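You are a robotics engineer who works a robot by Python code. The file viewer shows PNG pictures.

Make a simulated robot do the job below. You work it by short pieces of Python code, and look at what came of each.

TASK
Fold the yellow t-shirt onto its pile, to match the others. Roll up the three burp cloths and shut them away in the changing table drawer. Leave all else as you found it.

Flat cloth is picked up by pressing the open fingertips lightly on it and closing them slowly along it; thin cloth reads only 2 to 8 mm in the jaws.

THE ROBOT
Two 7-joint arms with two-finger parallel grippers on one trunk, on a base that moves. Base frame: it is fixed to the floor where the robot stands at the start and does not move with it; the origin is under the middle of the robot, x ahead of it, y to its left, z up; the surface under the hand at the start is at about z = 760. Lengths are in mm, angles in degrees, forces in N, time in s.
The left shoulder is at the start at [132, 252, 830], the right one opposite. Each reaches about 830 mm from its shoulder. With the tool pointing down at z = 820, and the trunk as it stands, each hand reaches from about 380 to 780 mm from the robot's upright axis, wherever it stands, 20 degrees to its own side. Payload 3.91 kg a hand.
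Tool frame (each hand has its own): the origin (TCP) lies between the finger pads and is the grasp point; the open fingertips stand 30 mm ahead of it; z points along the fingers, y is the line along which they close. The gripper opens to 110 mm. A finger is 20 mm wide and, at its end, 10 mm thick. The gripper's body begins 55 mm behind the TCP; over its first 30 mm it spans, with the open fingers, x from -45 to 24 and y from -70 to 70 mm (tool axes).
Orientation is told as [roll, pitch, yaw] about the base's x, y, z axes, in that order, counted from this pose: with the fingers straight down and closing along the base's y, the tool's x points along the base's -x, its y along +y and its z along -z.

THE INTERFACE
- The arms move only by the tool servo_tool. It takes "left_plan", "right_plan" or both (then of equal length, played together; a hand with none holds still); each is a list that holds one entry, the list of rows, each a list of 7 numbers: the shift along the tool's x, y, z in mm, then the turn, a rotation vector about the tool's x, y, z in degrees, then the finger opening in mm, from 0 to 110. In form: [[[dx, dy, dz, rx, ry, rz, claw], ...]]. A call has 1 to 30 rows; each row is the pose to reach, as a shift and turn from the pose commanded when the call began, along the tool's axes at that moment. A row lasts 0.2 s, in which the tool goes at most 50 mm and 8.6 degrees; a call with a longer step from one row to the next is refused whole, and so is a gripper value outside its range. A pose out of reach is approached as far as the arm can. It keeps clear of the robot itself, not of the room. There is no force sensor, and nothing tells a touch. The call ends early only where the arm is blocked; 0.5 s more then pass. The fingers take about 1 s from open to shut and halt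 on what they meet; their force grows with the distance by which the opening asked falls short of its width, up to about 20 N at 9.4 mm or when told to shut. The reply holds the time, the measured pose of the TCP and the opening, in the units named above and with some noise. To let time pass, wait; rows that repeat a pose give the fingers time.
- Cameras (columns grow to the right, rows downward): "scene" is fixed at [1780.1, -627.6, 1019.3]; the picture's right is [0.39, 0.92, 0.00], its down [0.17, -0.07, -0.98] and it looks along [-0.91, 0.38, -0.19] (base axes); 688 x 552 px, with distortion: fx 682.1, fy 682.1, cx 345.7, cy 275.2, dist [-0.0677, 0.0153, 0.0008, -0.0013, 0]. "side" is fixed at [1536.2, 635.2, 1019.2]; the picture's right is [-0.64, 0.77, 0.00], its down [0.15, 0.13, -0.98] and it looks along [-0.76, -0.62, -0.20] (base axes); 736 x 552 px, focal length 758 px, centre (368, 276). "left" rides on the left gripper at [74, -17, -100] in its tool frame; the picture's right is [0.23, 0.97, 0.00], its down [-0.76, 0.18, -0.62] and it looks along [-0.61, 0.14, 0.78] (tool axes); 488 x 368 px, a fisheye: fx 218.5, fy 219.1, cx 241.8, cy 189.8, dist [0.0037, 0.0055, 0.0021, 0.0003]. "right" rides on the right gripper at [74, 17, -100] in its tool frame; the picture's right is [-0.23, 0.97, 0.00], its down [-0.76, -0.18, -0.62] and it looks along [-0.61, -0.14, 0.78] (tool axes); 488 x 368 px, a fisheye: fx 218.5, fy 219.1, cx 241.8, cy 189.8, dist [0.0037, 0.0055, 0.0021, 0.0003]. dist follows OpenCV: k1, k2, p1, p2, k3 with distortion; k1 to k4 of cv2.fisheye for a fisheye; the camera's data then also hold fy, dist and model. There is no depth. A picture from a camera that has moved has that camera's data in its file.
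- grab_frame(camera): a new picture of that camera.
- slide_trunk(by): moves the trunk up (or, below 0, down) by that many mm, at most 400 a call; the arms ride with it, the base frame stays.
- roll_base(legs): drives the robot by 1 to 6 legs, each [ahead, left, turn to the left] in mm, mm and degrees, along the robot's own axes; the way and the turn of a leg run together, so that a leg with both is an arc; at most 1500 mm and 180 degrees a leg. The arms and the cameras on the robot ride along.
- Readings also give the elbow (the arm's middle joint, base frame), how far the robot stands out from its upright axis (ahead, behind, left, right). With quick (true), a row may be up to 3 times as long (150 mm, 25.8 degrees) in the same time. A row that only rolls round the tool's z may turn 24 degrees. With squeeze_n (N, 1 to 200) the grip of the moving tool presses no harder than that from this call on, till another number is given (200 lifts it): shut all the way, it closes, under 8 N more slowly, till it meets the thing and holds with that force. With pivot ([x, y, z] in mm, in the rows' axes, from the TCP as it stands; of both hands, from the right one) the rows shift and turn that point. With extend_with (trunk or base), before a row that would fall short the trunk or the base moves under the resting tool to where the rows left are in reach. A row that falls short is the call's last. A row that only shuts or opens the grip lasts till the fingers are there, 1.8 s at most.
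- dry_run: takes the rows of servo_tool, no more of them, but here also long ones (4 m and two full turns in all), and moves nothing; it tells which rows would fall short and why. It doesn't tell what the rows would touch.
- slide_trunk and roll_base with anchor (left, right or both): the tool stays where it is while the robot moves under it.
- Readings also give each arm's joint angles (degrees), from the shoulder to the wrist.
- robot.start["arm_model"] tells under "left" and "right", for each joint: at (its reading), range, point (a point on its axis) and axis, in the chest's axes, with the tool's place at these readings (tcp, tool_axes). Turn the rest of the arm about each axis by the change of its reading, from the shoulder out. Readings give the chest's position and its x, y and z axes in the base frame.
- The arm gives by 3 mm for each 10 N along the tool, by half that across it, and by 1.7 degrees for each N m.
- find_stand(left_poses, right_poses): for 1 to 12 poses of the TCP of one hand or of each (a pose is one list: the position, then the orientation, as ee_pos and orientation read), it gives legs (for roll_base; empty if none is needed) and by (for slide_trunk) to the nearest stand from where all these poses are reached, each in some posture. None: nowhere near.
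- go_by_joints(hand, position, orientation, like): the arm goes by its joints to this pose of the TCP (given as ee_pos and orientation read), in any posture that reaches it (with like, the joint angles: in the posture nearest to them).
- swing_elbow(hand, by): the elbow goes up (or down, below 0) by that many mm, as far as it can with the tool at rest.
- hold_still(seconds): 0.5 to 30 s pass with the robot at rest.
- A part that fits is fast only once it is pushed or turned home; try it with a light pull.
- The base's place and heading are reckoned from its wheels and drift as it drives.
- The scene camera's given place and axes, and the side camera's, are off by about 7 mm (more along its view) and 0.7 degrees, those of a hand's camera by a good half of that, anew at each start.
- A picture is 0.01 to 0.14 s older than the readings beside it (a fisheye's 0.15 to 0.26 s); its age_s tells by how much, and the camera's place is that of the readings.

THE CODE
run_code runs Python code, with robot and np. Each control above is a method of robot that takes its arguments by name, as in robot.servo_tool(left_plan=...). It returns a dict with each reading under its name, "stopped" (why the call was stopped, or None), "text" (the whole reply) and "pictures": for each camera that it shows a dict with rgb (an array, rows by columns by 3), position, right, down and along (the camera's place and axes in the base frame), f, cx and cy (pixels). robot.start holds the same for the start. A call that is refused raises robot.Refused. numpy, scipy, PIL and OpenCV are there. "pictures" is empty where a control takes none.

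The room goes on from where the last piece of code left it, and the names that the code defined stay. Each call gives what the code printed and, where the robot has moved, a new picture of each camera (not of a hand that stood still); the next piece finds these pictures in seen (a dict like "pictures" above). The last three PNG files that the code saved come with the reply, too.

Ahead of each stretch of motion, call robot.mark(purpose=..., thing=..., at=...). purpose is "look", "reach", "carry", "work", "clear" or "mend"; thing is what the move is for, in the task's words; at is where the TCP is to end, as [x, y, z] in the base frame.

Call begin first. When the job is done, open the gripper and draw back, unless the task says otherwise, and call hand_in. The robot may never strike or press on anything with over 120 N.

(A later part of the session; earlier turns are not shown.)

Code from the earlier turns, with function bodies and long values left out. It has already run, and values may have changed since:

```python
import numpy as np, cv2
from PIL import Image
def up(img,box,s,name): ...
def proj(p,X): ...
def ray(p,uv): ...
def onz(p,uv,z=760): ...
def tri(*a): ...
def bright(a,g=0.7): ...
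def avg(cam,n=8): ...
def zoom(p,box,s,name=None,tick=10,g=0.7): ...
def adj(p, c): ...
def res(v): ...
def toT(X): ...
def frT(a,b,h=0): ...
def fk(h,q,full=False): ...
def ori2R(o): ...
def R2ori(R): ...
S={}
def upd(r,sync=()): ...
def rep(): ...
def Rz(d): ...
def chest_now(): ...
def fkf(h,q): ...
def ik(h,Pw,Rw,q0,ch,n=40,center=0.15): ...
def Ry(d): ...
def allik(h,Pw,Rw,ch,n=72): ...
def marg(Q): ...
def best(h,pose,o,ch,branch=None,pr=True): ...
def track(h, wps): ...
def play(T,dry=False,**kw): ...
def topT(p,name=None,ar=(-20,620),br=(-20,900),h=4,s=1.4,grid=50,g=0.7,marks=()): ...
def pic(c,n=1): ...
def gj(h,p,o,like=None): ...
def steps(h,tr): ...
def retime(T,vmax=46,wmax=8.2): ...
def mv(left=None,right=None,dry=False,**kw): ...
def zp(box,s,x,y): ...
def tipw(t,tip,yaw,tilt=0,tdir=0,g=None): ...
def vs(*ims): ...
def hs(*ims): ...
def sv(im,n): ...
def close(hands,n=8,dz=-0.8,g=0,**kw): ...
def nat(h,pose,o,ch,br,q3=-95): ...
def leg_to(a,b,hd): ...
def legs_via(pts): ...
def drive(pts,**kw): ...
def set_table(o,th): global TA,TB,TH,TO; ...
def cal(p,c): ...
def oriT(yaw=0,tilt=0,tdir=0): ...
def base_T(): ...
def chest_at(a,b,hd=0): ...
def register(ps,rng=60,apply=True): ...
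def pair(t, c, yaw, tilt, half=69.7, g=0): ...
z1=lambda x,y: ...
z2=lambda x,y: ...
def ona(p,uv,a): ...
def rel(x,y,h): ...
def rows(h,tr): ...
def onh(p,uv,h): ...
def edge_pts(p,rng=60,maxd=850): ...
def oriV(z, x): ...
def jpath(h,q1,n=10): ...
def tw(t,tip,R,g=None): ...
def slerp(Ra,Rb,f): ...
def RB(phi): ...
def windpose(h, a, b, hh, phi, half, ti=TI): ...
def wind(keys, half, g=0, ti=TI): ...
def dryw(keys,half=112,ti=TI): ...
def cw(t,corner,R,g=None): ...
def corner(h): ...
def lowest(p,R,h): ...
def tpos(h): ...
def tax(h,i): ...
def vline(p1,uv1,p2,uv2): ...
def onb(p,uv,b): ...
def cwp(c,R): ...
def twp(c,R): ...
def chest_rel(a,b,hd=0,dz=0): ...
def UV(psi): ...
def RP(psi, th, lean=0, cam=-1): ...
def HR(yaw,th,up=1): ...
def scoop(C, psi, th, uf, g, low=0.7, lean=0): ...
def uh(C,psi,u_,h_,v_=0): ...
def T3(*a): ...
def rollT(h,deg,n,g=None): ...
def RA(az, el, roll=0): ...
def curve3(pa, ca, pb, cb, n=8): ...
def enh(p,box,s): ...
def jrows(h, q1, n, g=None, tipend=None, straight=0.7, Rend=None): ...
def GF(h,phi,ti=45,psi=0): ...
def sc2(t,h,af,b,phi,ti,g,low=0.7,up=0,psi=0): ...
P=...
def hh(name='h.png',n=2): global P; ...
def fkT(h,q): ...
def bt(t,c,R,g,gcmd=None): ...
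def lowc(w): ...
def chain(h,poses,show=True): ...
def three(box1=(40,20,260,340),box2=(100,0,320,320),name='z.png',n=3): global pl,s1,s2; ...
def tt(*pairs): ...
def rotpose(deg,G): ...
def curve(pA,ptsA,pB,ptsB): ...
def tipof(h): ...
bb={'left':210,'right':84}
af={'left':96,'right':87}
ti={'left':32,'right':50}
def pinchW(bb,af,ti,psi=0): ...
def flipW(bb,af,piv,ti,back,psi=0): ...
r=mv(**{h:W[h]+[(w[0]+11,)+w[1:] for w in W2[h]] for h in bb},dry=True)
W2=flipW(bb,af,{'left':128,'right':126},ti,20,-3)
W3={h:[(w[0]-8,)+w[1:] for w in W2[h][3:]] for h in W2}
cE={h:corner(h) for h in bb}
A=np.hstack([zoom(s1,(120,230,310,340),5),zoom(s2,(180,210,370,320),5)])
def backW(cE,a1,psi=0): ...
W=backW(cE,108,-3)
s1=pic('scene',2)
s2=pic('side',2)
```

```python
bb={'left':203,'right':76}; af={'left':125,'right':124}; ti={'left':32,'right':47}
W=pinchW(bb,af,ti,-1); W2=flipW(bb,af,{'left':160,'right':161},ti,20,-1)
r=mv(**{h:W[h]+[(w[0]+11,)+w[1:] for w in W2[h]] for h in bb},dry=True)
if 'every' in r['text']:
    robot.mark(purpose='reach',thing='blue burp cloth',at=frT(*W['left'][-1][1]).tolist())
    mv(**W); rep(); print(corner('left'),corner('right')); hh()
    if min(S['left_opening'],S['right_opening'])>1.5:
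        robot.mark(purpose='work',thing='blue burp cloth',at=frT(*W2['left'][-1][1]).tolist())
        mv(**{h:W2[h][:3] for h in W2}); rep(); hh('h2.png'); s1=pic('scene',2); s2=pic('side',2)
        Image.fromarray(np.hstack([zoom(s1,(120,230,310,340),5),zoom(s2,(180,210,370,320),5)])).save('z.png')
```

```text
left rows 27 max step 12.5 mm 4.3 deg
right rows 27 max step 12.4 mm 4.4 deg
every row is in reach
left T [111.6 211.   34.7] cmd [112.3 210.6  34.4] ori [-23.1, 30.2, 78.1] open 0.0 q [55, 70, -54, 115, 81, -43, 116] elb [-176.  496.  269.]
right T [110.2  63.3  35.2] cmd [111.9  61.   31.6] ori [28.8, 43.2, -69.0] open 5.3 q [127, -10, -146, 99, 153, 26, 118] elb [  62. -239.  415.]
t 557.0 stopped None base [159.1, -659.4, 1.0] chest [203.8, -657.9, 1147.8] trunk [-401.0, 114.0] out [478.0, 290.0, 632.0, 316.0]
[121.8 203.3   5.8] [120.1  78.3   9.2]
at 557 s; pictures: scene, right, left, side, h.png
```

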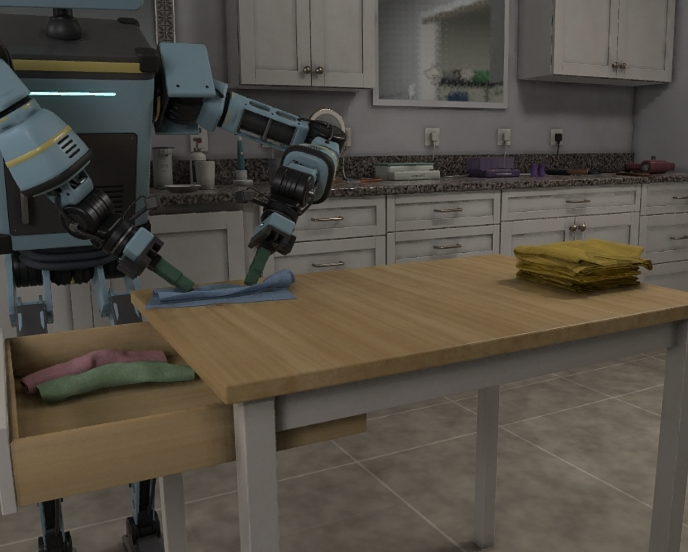

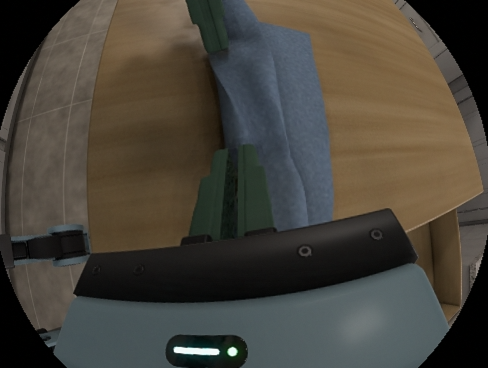

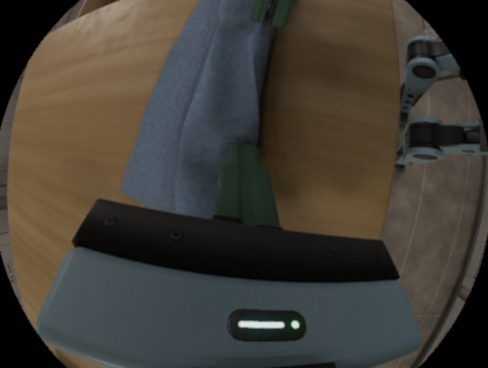

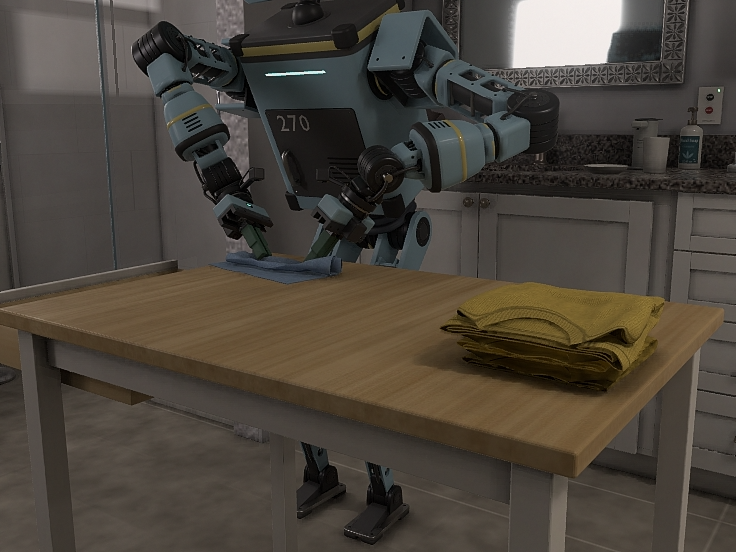

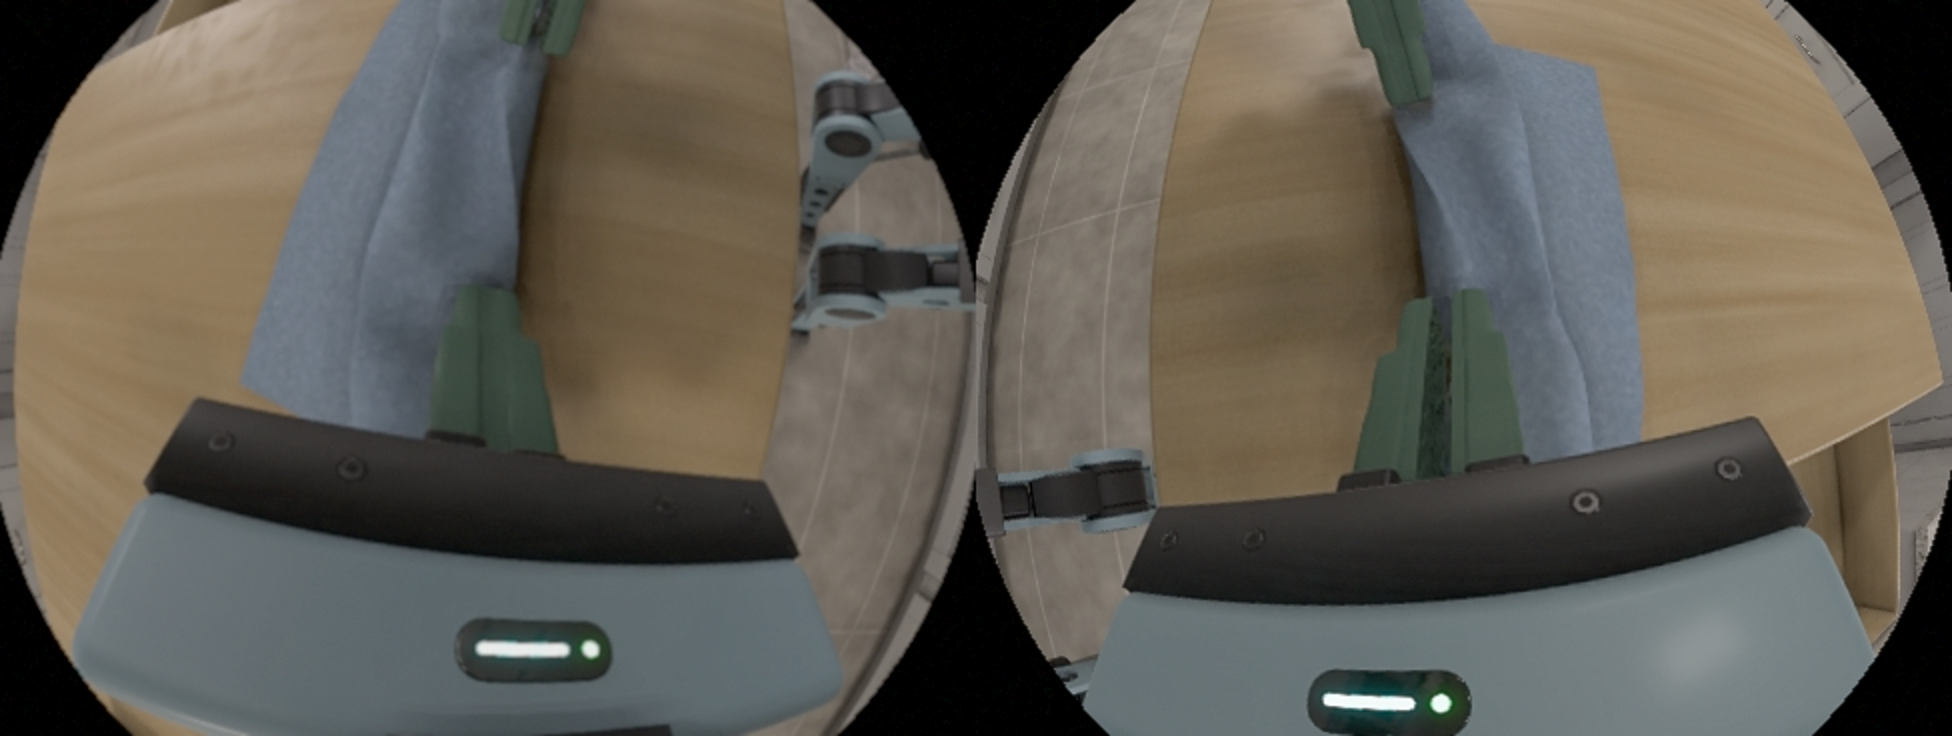

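```python
P={c:pic(c,4) for c in('left','right')}
Image.fromarray(np.vstack([np.hstack([zoom(P['left'],(225,0,315,60),10),zoom(P['right'],(170,10,260,70),10)]),np.hstack([zoom(P['left'],(200,110,290,180),10),zoom(P['right'],(190,120,280,190),10)])])).save('z.png')
Image.fromarray(np.hstack([topT(P[c],ar=(60,260),br=(0,280),s=3.4,h=4,grid=25) for c in('left','right')])).save('t.png')
```

```text
at 557 s; pictures: z.png, t.png
```

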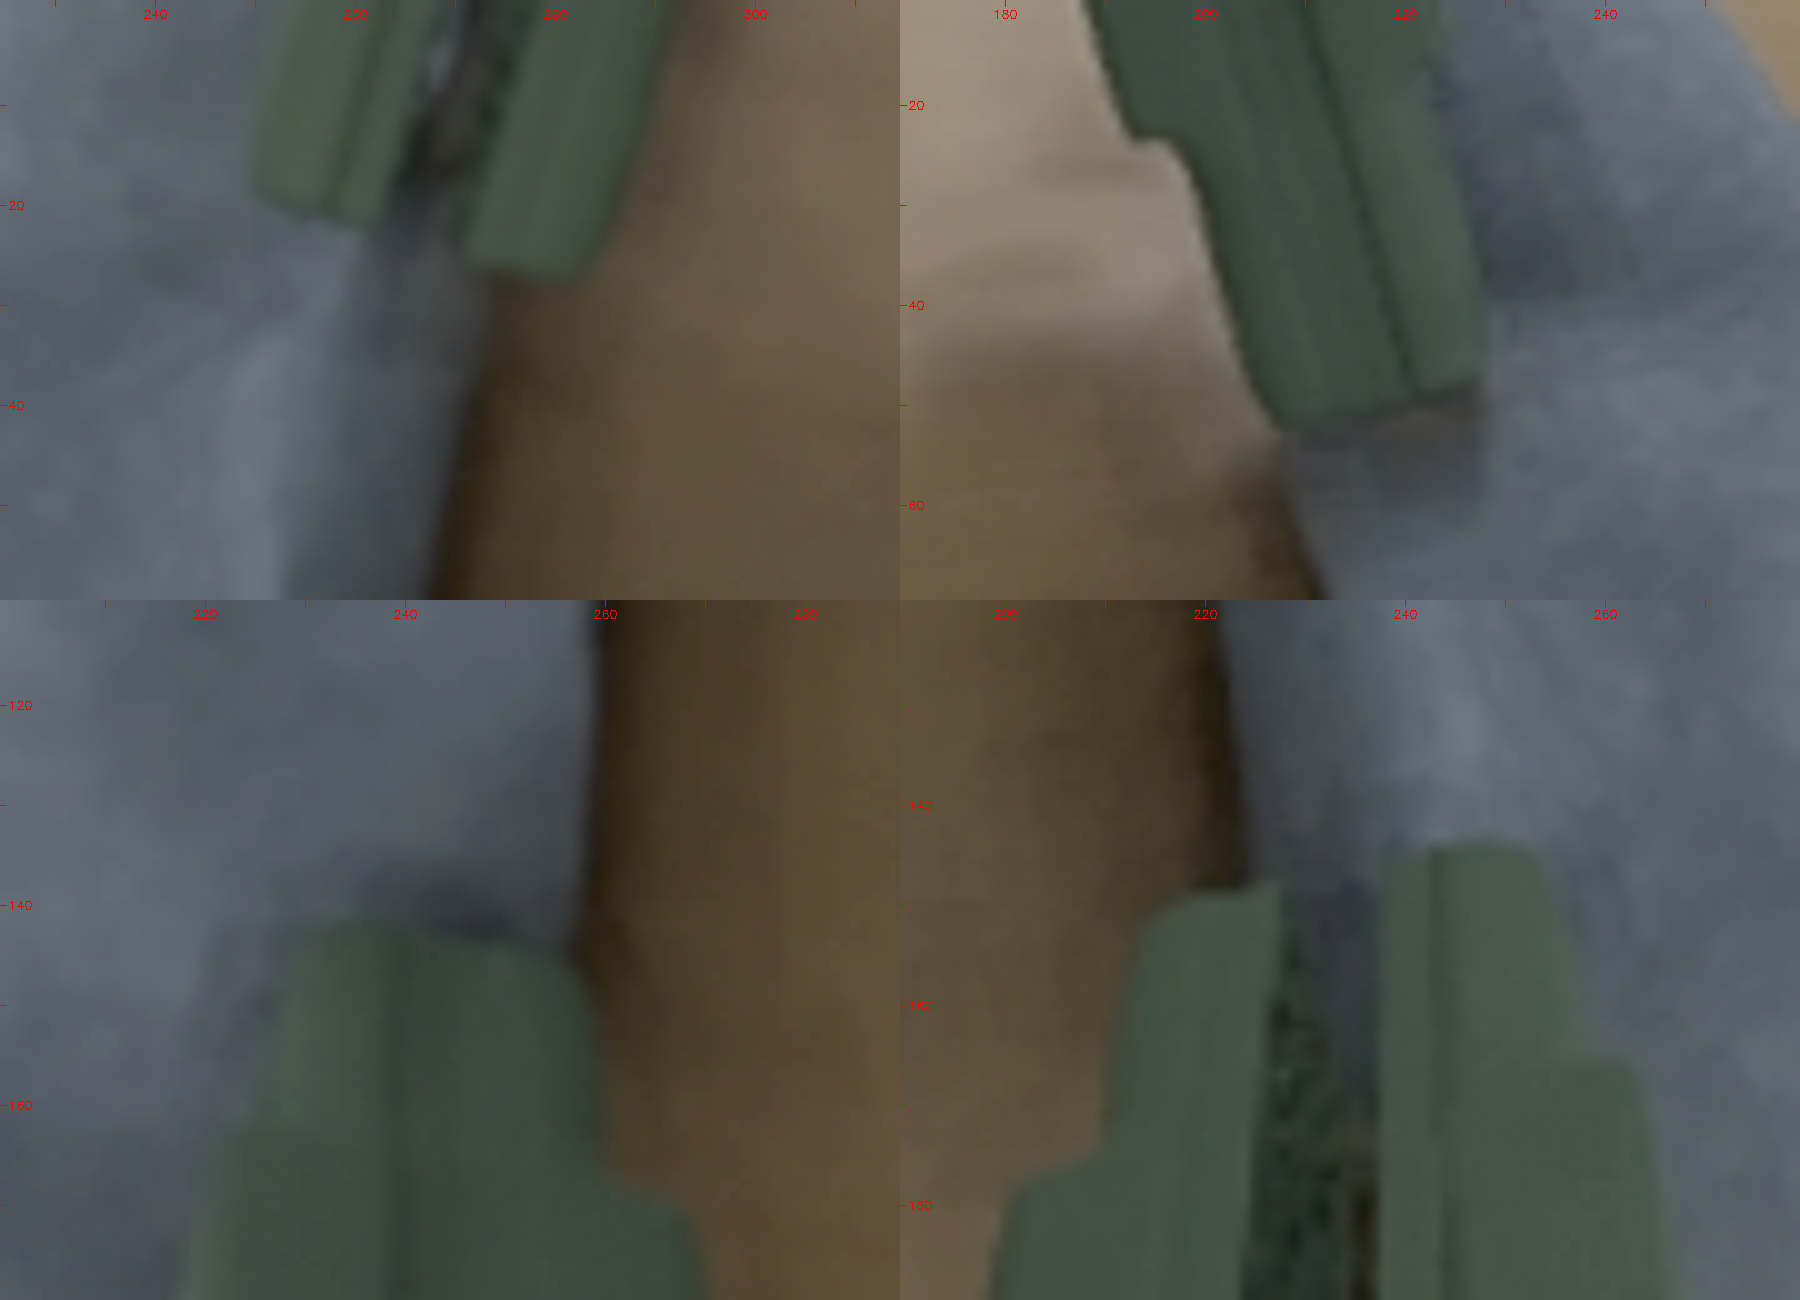

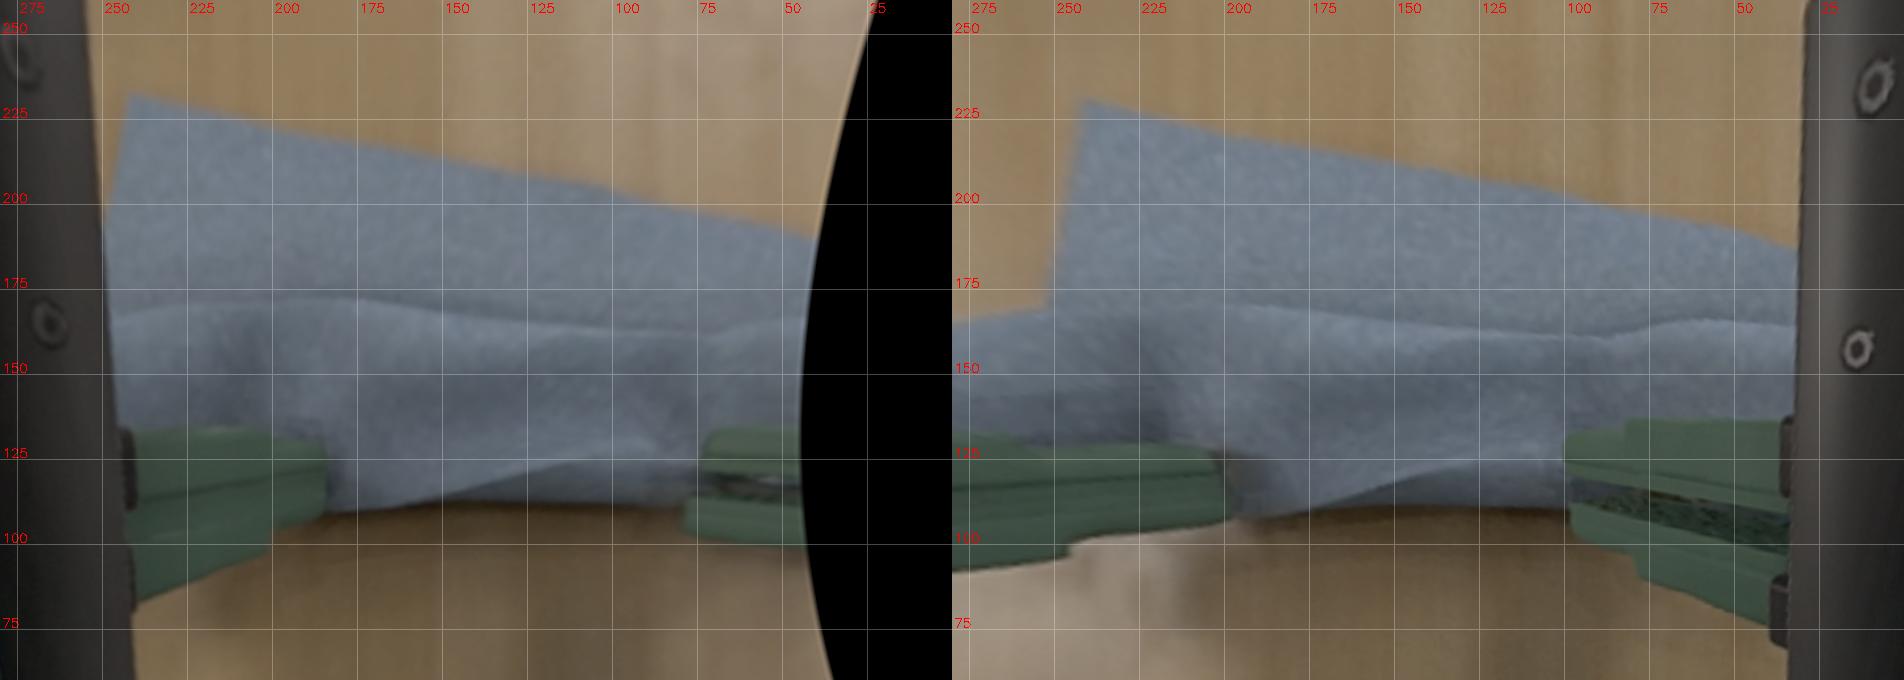

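```python
af={'left':138,'right':135}; lw={'left':-0.2,'right':0.3}
W={h:[sc2(2,h,126,bb[h],-18,ti[h],18,up=7),sc2(4,h,af[h]-2,bb[h],-14,ti[h],36,up=10),sc2(6,h,af[h],bb[h],-12,ti[h],36,low=lw[h]),sc2(8,h,af[h],bb[h],-14,ti[h],26,low=lw[h]),sc2(10,h,af[h],bb[h],-18,ti[h],17,low=lw[h]),sc2(12,h,af[h],bb[h],-22,ti[h],9,low=lw[h]+0.3),sc2(13,h,af[h],bb[h],-23,ti[h],7,low=lw[h]+0.5)[:3]+(0,)] for h in bb}
r=mv(**W,dry=True)
if 'every' in r['text']:
    robot.mark(purpose='mend',thing='blue burp cloth',at=frT(*W['left'][-1][1]).tolist())
    mv(**W); rep(); print(corner('left'),corner('right')); hh()
    Image.fromarray(np.hstack([topT(P[c],ar=(60,260),br=(0,280),s=3.4,h=6,grid=25) for c in('left','right')])).save('t.png')
```

```text
left rows 13 max step 6.1 mm 2.2 deg
right rows 13 max step 6.0 mm 2.2 deg
every row is in reach
left T [123.1 210.5  37.1] cmd [122.8 210.4  33.9] ori [-27.0, 29.3, 77.1] open 4.1 q [54, 69, -53, 115, 78, -41, 117] elb [-178.  490.  261.]
right T [120.   62.8  32. ] cmd [120.9  60.9  31.6] ori [32.3, 42.1, -65.6] open 5.2 q [127, -10, -146, 98, 152, 27, 116] elb [  65. -245.  409.]
t 560.0 stopped None base [159.1, -659.4, 1.0] chest [203.8, -657.9, 1147.8] trunk [-401.0, 114.0] out [487.0, 290.0, 631.0, 316.0]
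[135.2 203.    8.9] [130.9  78.    6.5]
at 560 s; pictures: scene, right, left, side, h.png, t.png
```

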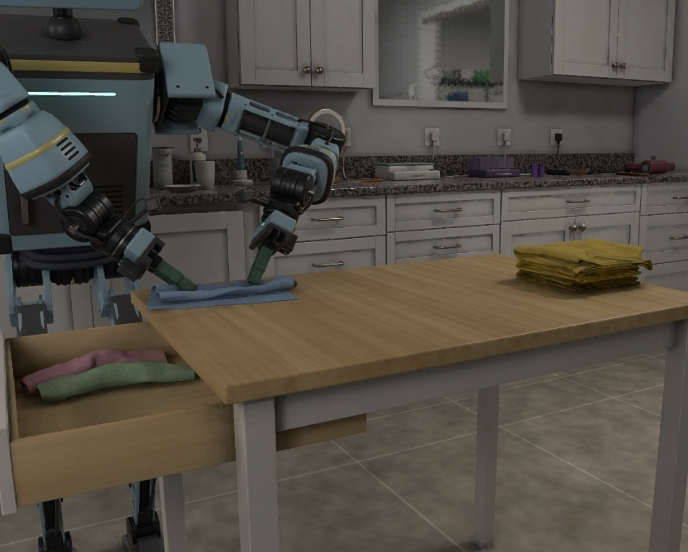

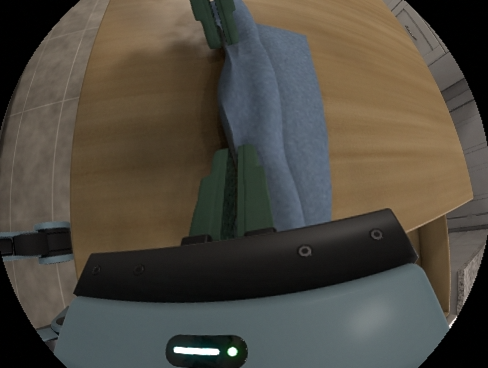

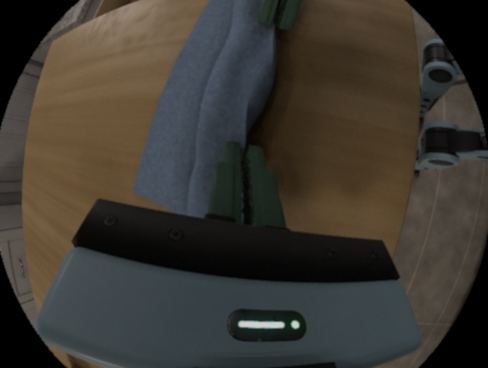

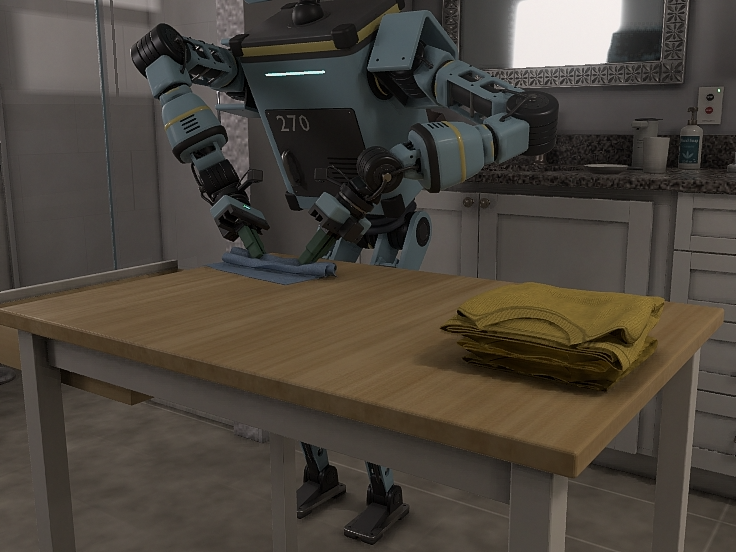

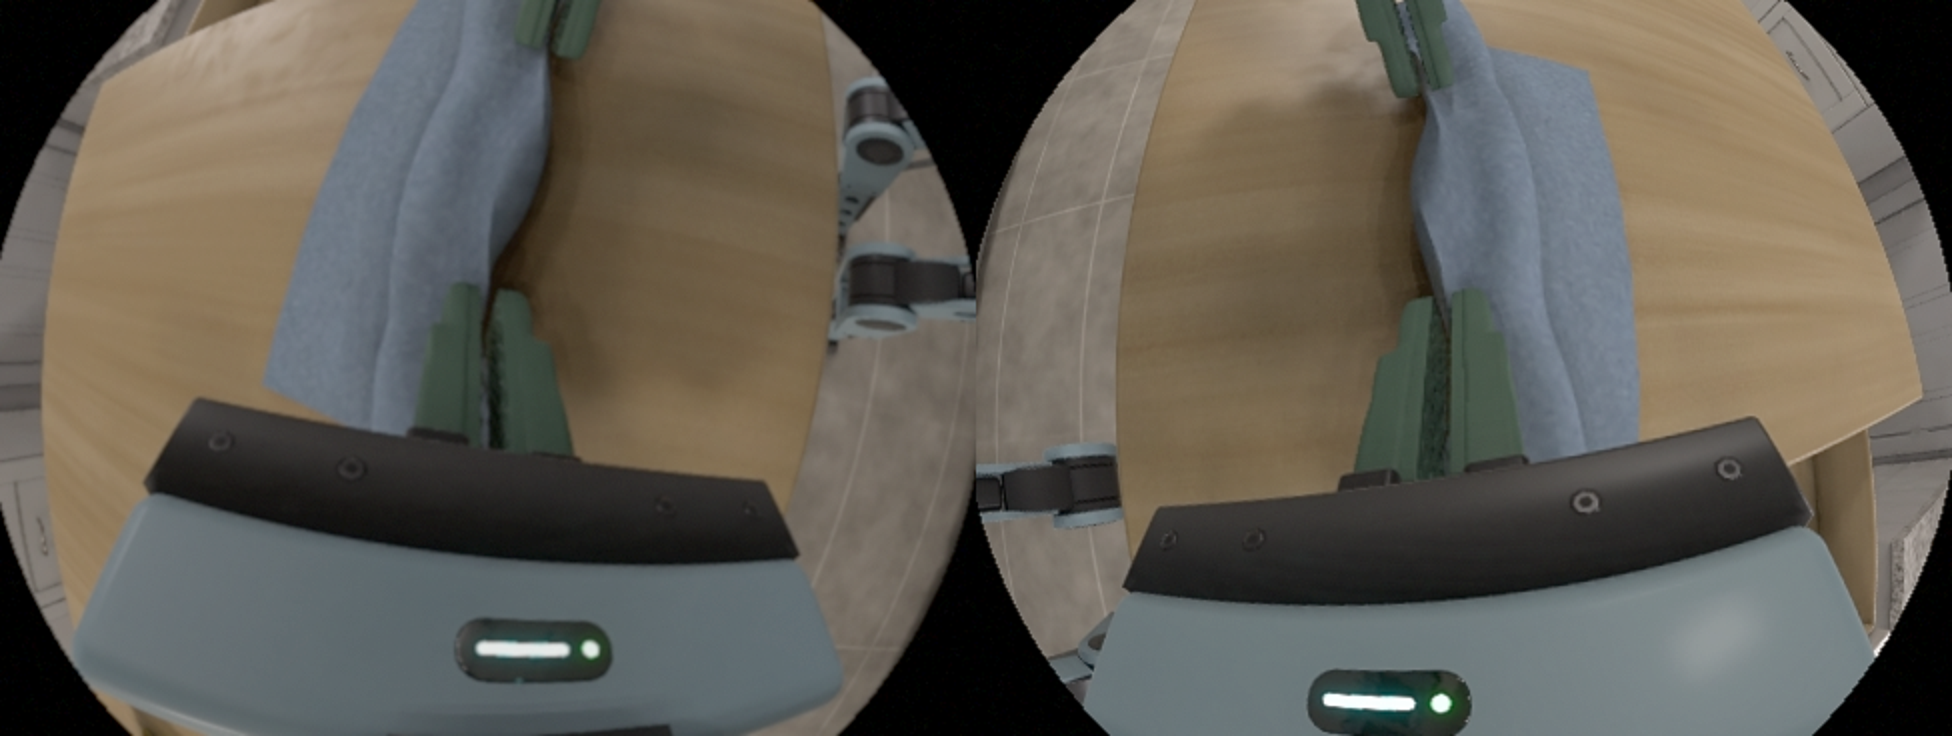

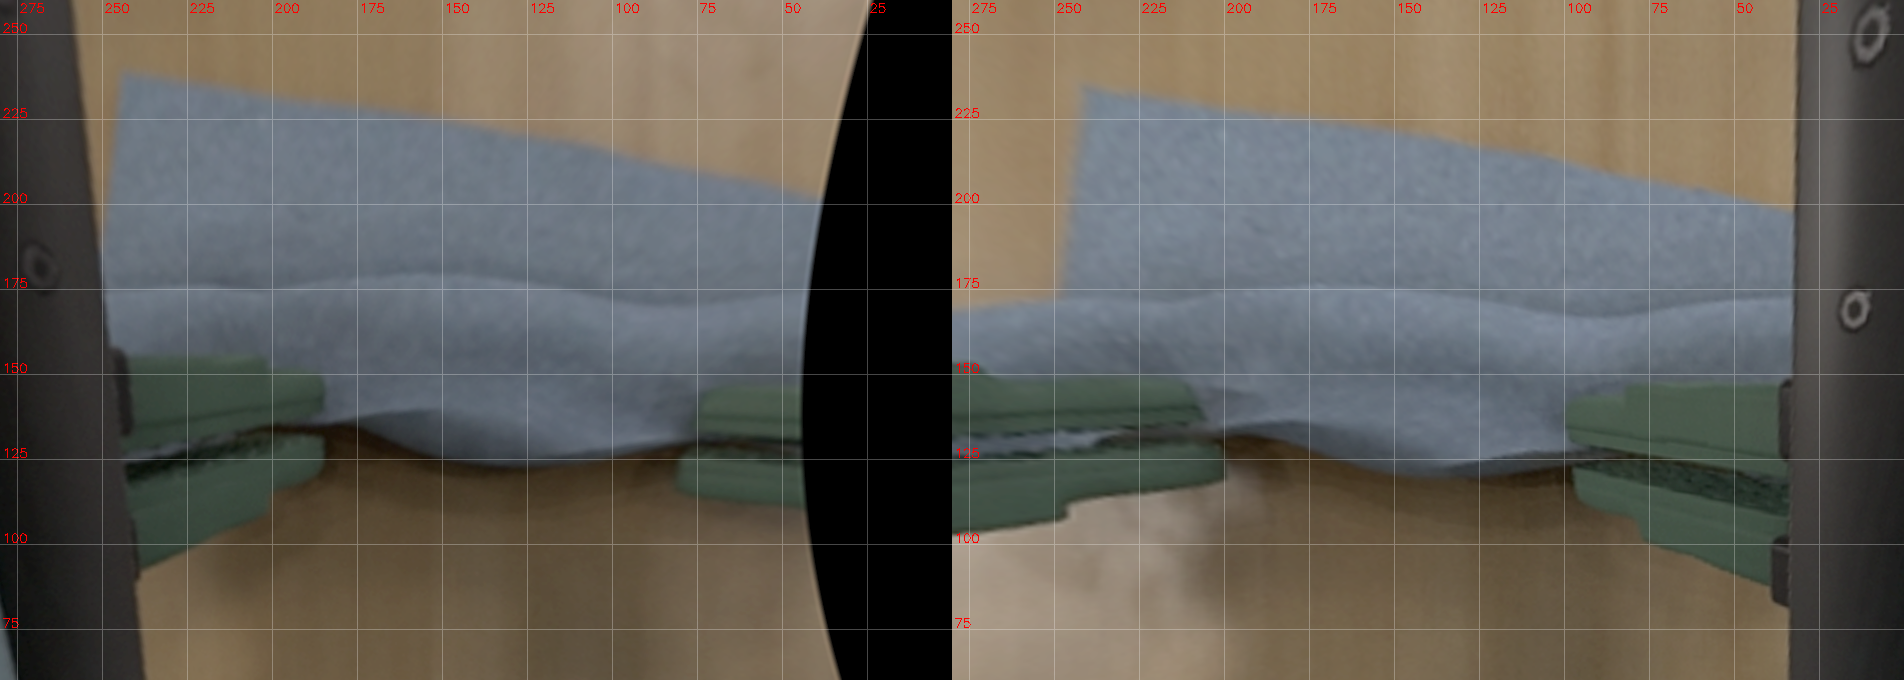

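```python
W2=flipW(bb,{'left':137,'right':133},{'left':172,'right':168},ti,22,-1)
robot.mark(purpose='work',thing='blue burp cloth',at=frT(*W2['left'][-1][1]).tolist())
mv(**{h:W2[h][:3] for h in W2}); rep(); print(corner('left'),corner('right')); hh(); s1=pic('scene',2); s2=pic('side',2)
Image.fromarray(np.hstack([zoom(s1,(120,230,310,340),5),zoom(s2,(180,210,370,320),5)])).save('z.png')
```

```text
left T [141.1 209.7  77.7] cmd [140.5 210.4  76.6] ori [7.3, 31.6, 94.0] open 2.7 q [70, 58, -53, 99, 98, -78, 121] elb [-111.  455.  249.]
right T [133.7  61.7  73.6] cmd [135.8  60.8  73.6] ori [-8.3, 46.9, -95.9] open 4.4 q [118, 6, -124, 88, 141, -14, 132] elb [  72. -322.  370.]
t 562.2 stopped None base [159.2, -659.5, 1.0] chest [205.1, -658.0, 1147.9] trunk [-401.0, 114.0] out [537.0, 290.0, 600.0, 331.0]
[137.7 202.4  47.1] [131.2  76.9  46. ]
at 563 s; pictures: scene, right, left, side, h.png, z.png
```

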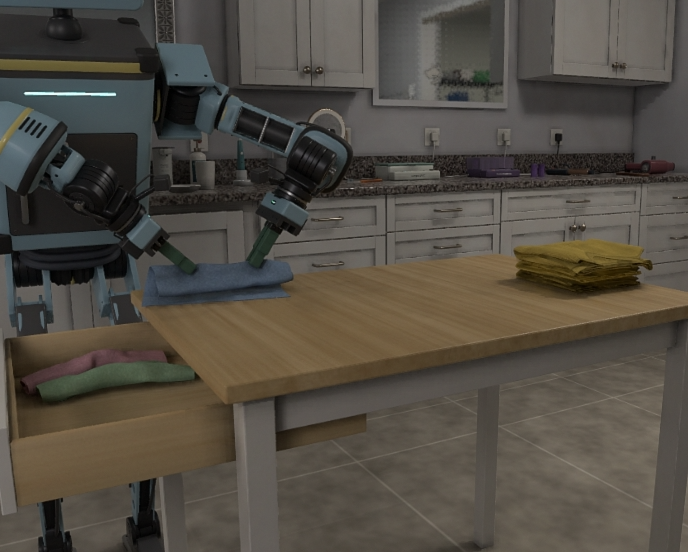

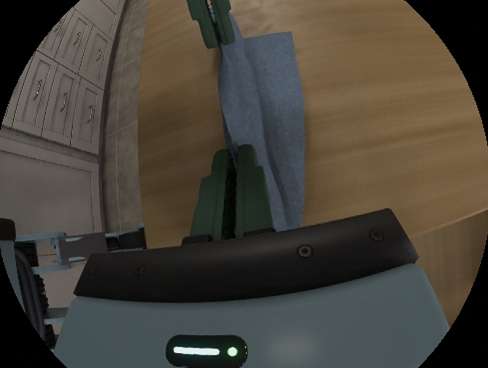

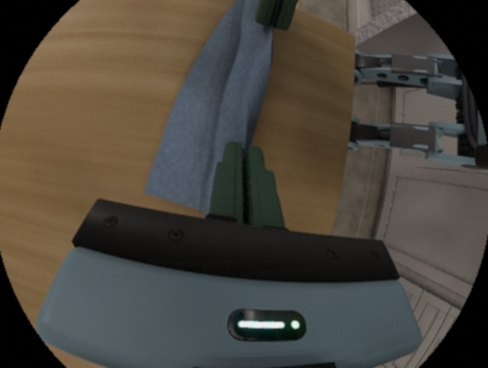

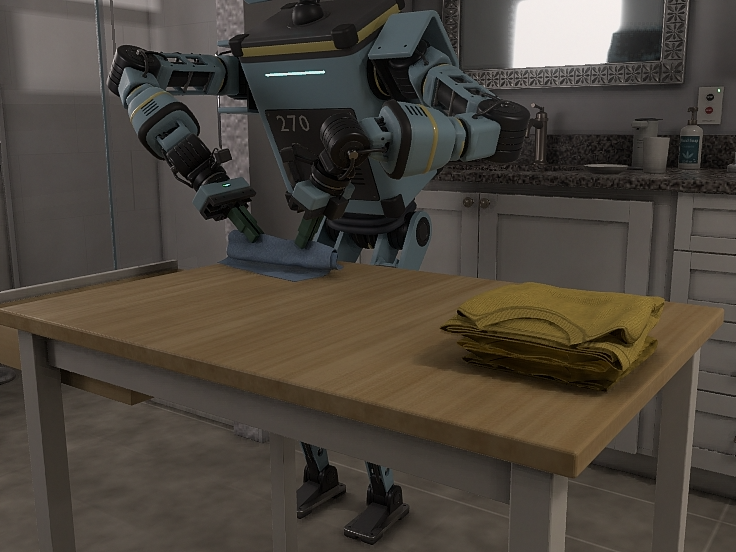

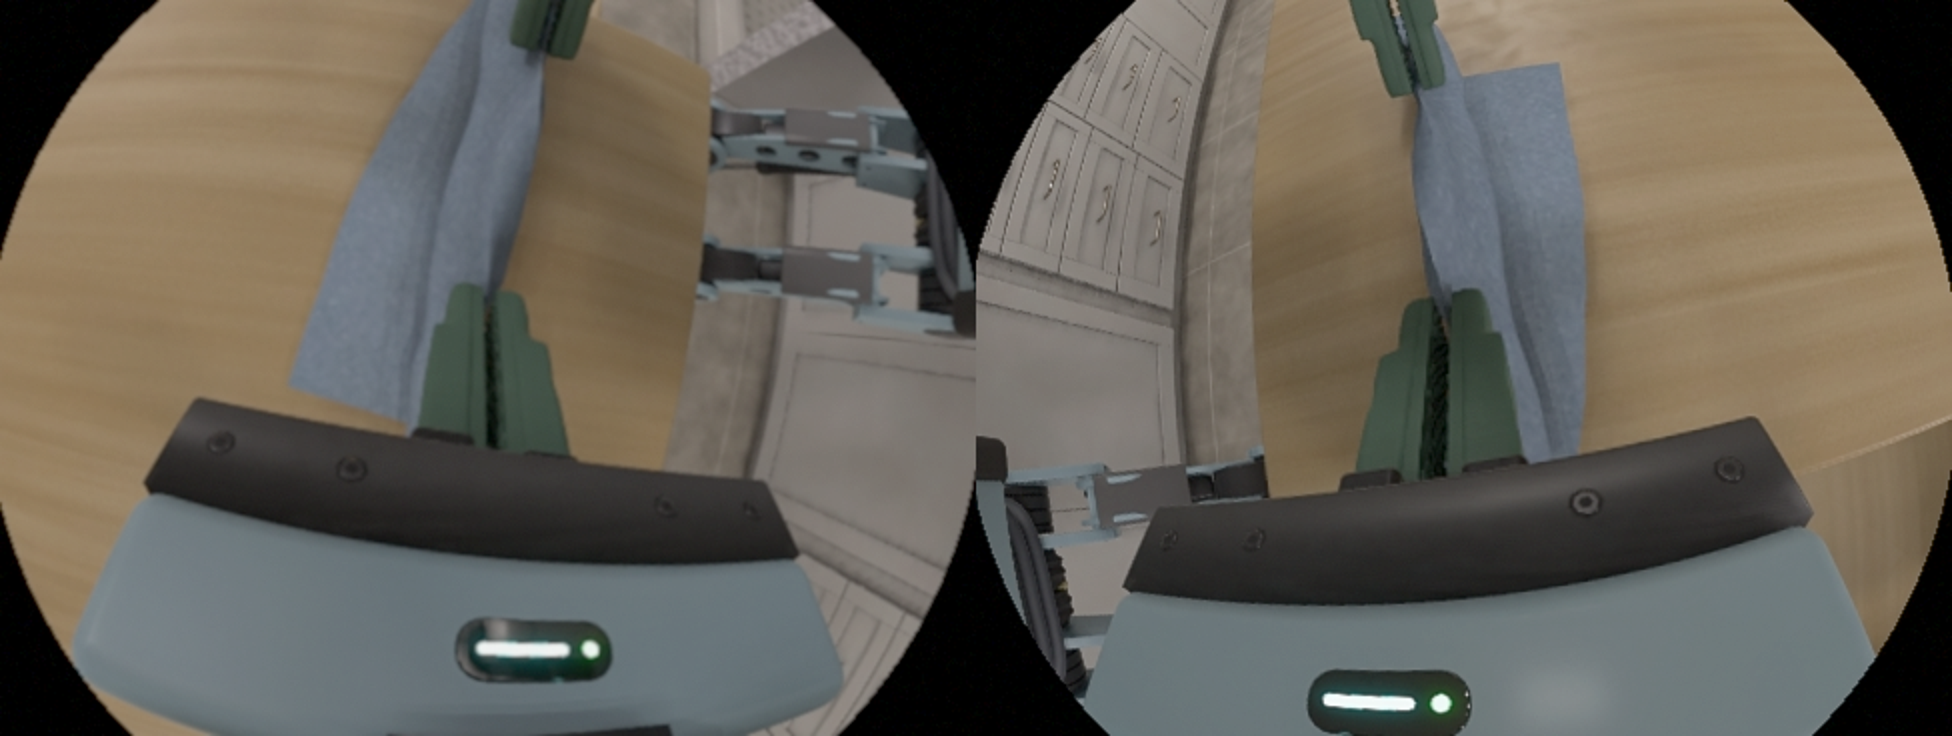

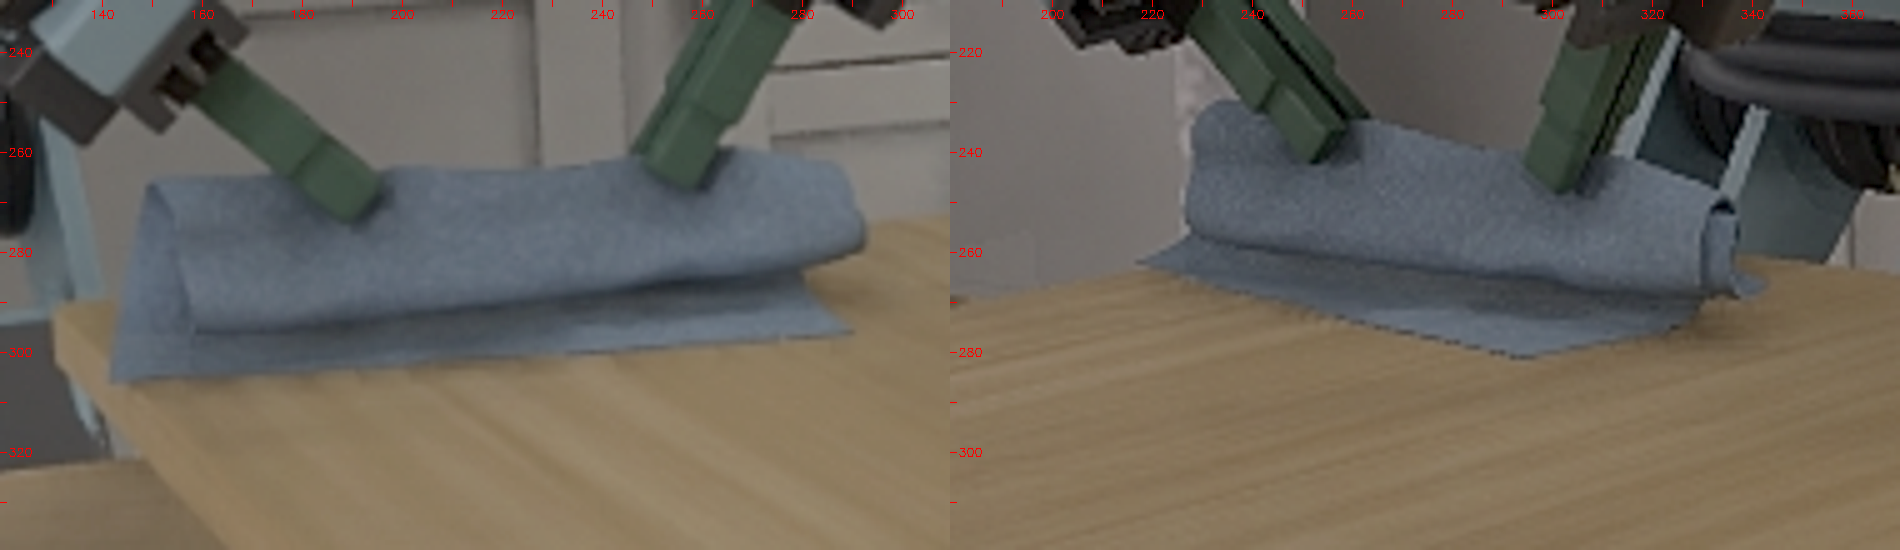

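```python
W3={h:[(w[0]-8,)+w[1:] for w in W2[h][3:]] for h in W2}
mv(**W3); cE={h:corner(h) for h in bb}; print(cE); rep()
s1=pic('scene',2); s2=pic('side',2); A=np.hstack([zoom(s1,(120,230,310,340),5),zoom(s2,(180,210,370,320),5)])
aL,aR=cE['left'][0],cE['right'][0]
WL=[cw(2,(aL+2,203,18),GF('left',22,32),13),cw(4,(aL-1,203,36),GF('left',17,30),22),cw(8,(174,184,64),GF('left',4,14),70)]
WR=[cw(2,(aR+2,76,18),GF('right',22,47),13),cw(4,(aR-1,72,37),GF('right',18,47),20),cw(8,(176,-18,105),GF('right',6,52),24)]
r=mv(left=WL,right=WR,dry=True)
if 'every' in r['text']:
    robot.mark(purpose='clear',thing='blue burp cloth',at=frT(*WR[-1][1]).tolist())
    mv(left=WL,right=WR); rep()
    hh(n=3); s1=pic('scene',3); s2=pic('side',3)
    Image.fromarray(np.vstack([A,np.hstack([zoom(s1,(120,230,310,340),5),zoom(s2,(180,210,370,320),5)])])).save('z.png')
    Image.fromarray(np.hstack([topT(P[c],ar=(50,300),br=(-50,330),s=2.4,h=10,grid=25) for c in('left','right')])).save('t.png')
```

```text
{'left': array([191.6, 203. ,  16.3]), 'right': array([187.6,  77.3,  16.5])}
left T [203.3 210.2  44.8] cmd [204.  210.2  43.5] ori [25.5, 29.5, 103.2] open 2.7 q [80, 40, -57, 66, 100, -94, 114] elb [-31. 385. 231.]
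right T [197.6  61.8  42.2] cmd [198.5  60.7  40.8] ori [-30.4, 43.0, -111.9] open 4.4 q [99, 2, -102, 54, 138, -48, 126] elb [  54. -296.  272.]
t 564.7 stopped None base [159.2, -659.5, 1.0] chest [204.9, -658.1, 1147.5] trunk [-401.0, 114.0] out [642.0, 290.0, 524.0, 313.0]
left rows 8 max step 14.6 mm 6.1 deg
right rows 8 max step 36.4 mm 3.8 deg
every row is in reach
left T [175.5 180.8  96. ] cmd [176.2 181.6  95.5] ori [4.0, 14.3, 92.3] open 70.3 q [84, 49, -62, 99, 83, -88, 135] elb [-52. 421. 262.]
right T [177.6 -34.9 133.3] cmd [178.8 -35.5 131.2] ori [-9.0, 51.8, -96.0] open 24.0 q [112, 27, -105, 93, 128, -32, 130] elb [  50. -442.  343.]
t 567.1 stopped None base [159.1, -659.4, 1.0] chest [204.7, -658.2, 1147.5] trunk [-401.0, 114.0] out [569.0, 291.0, 565.0, 450.0]
at 567 s; pictures: scene, right, left, side, h.png, z.png, t.png
```

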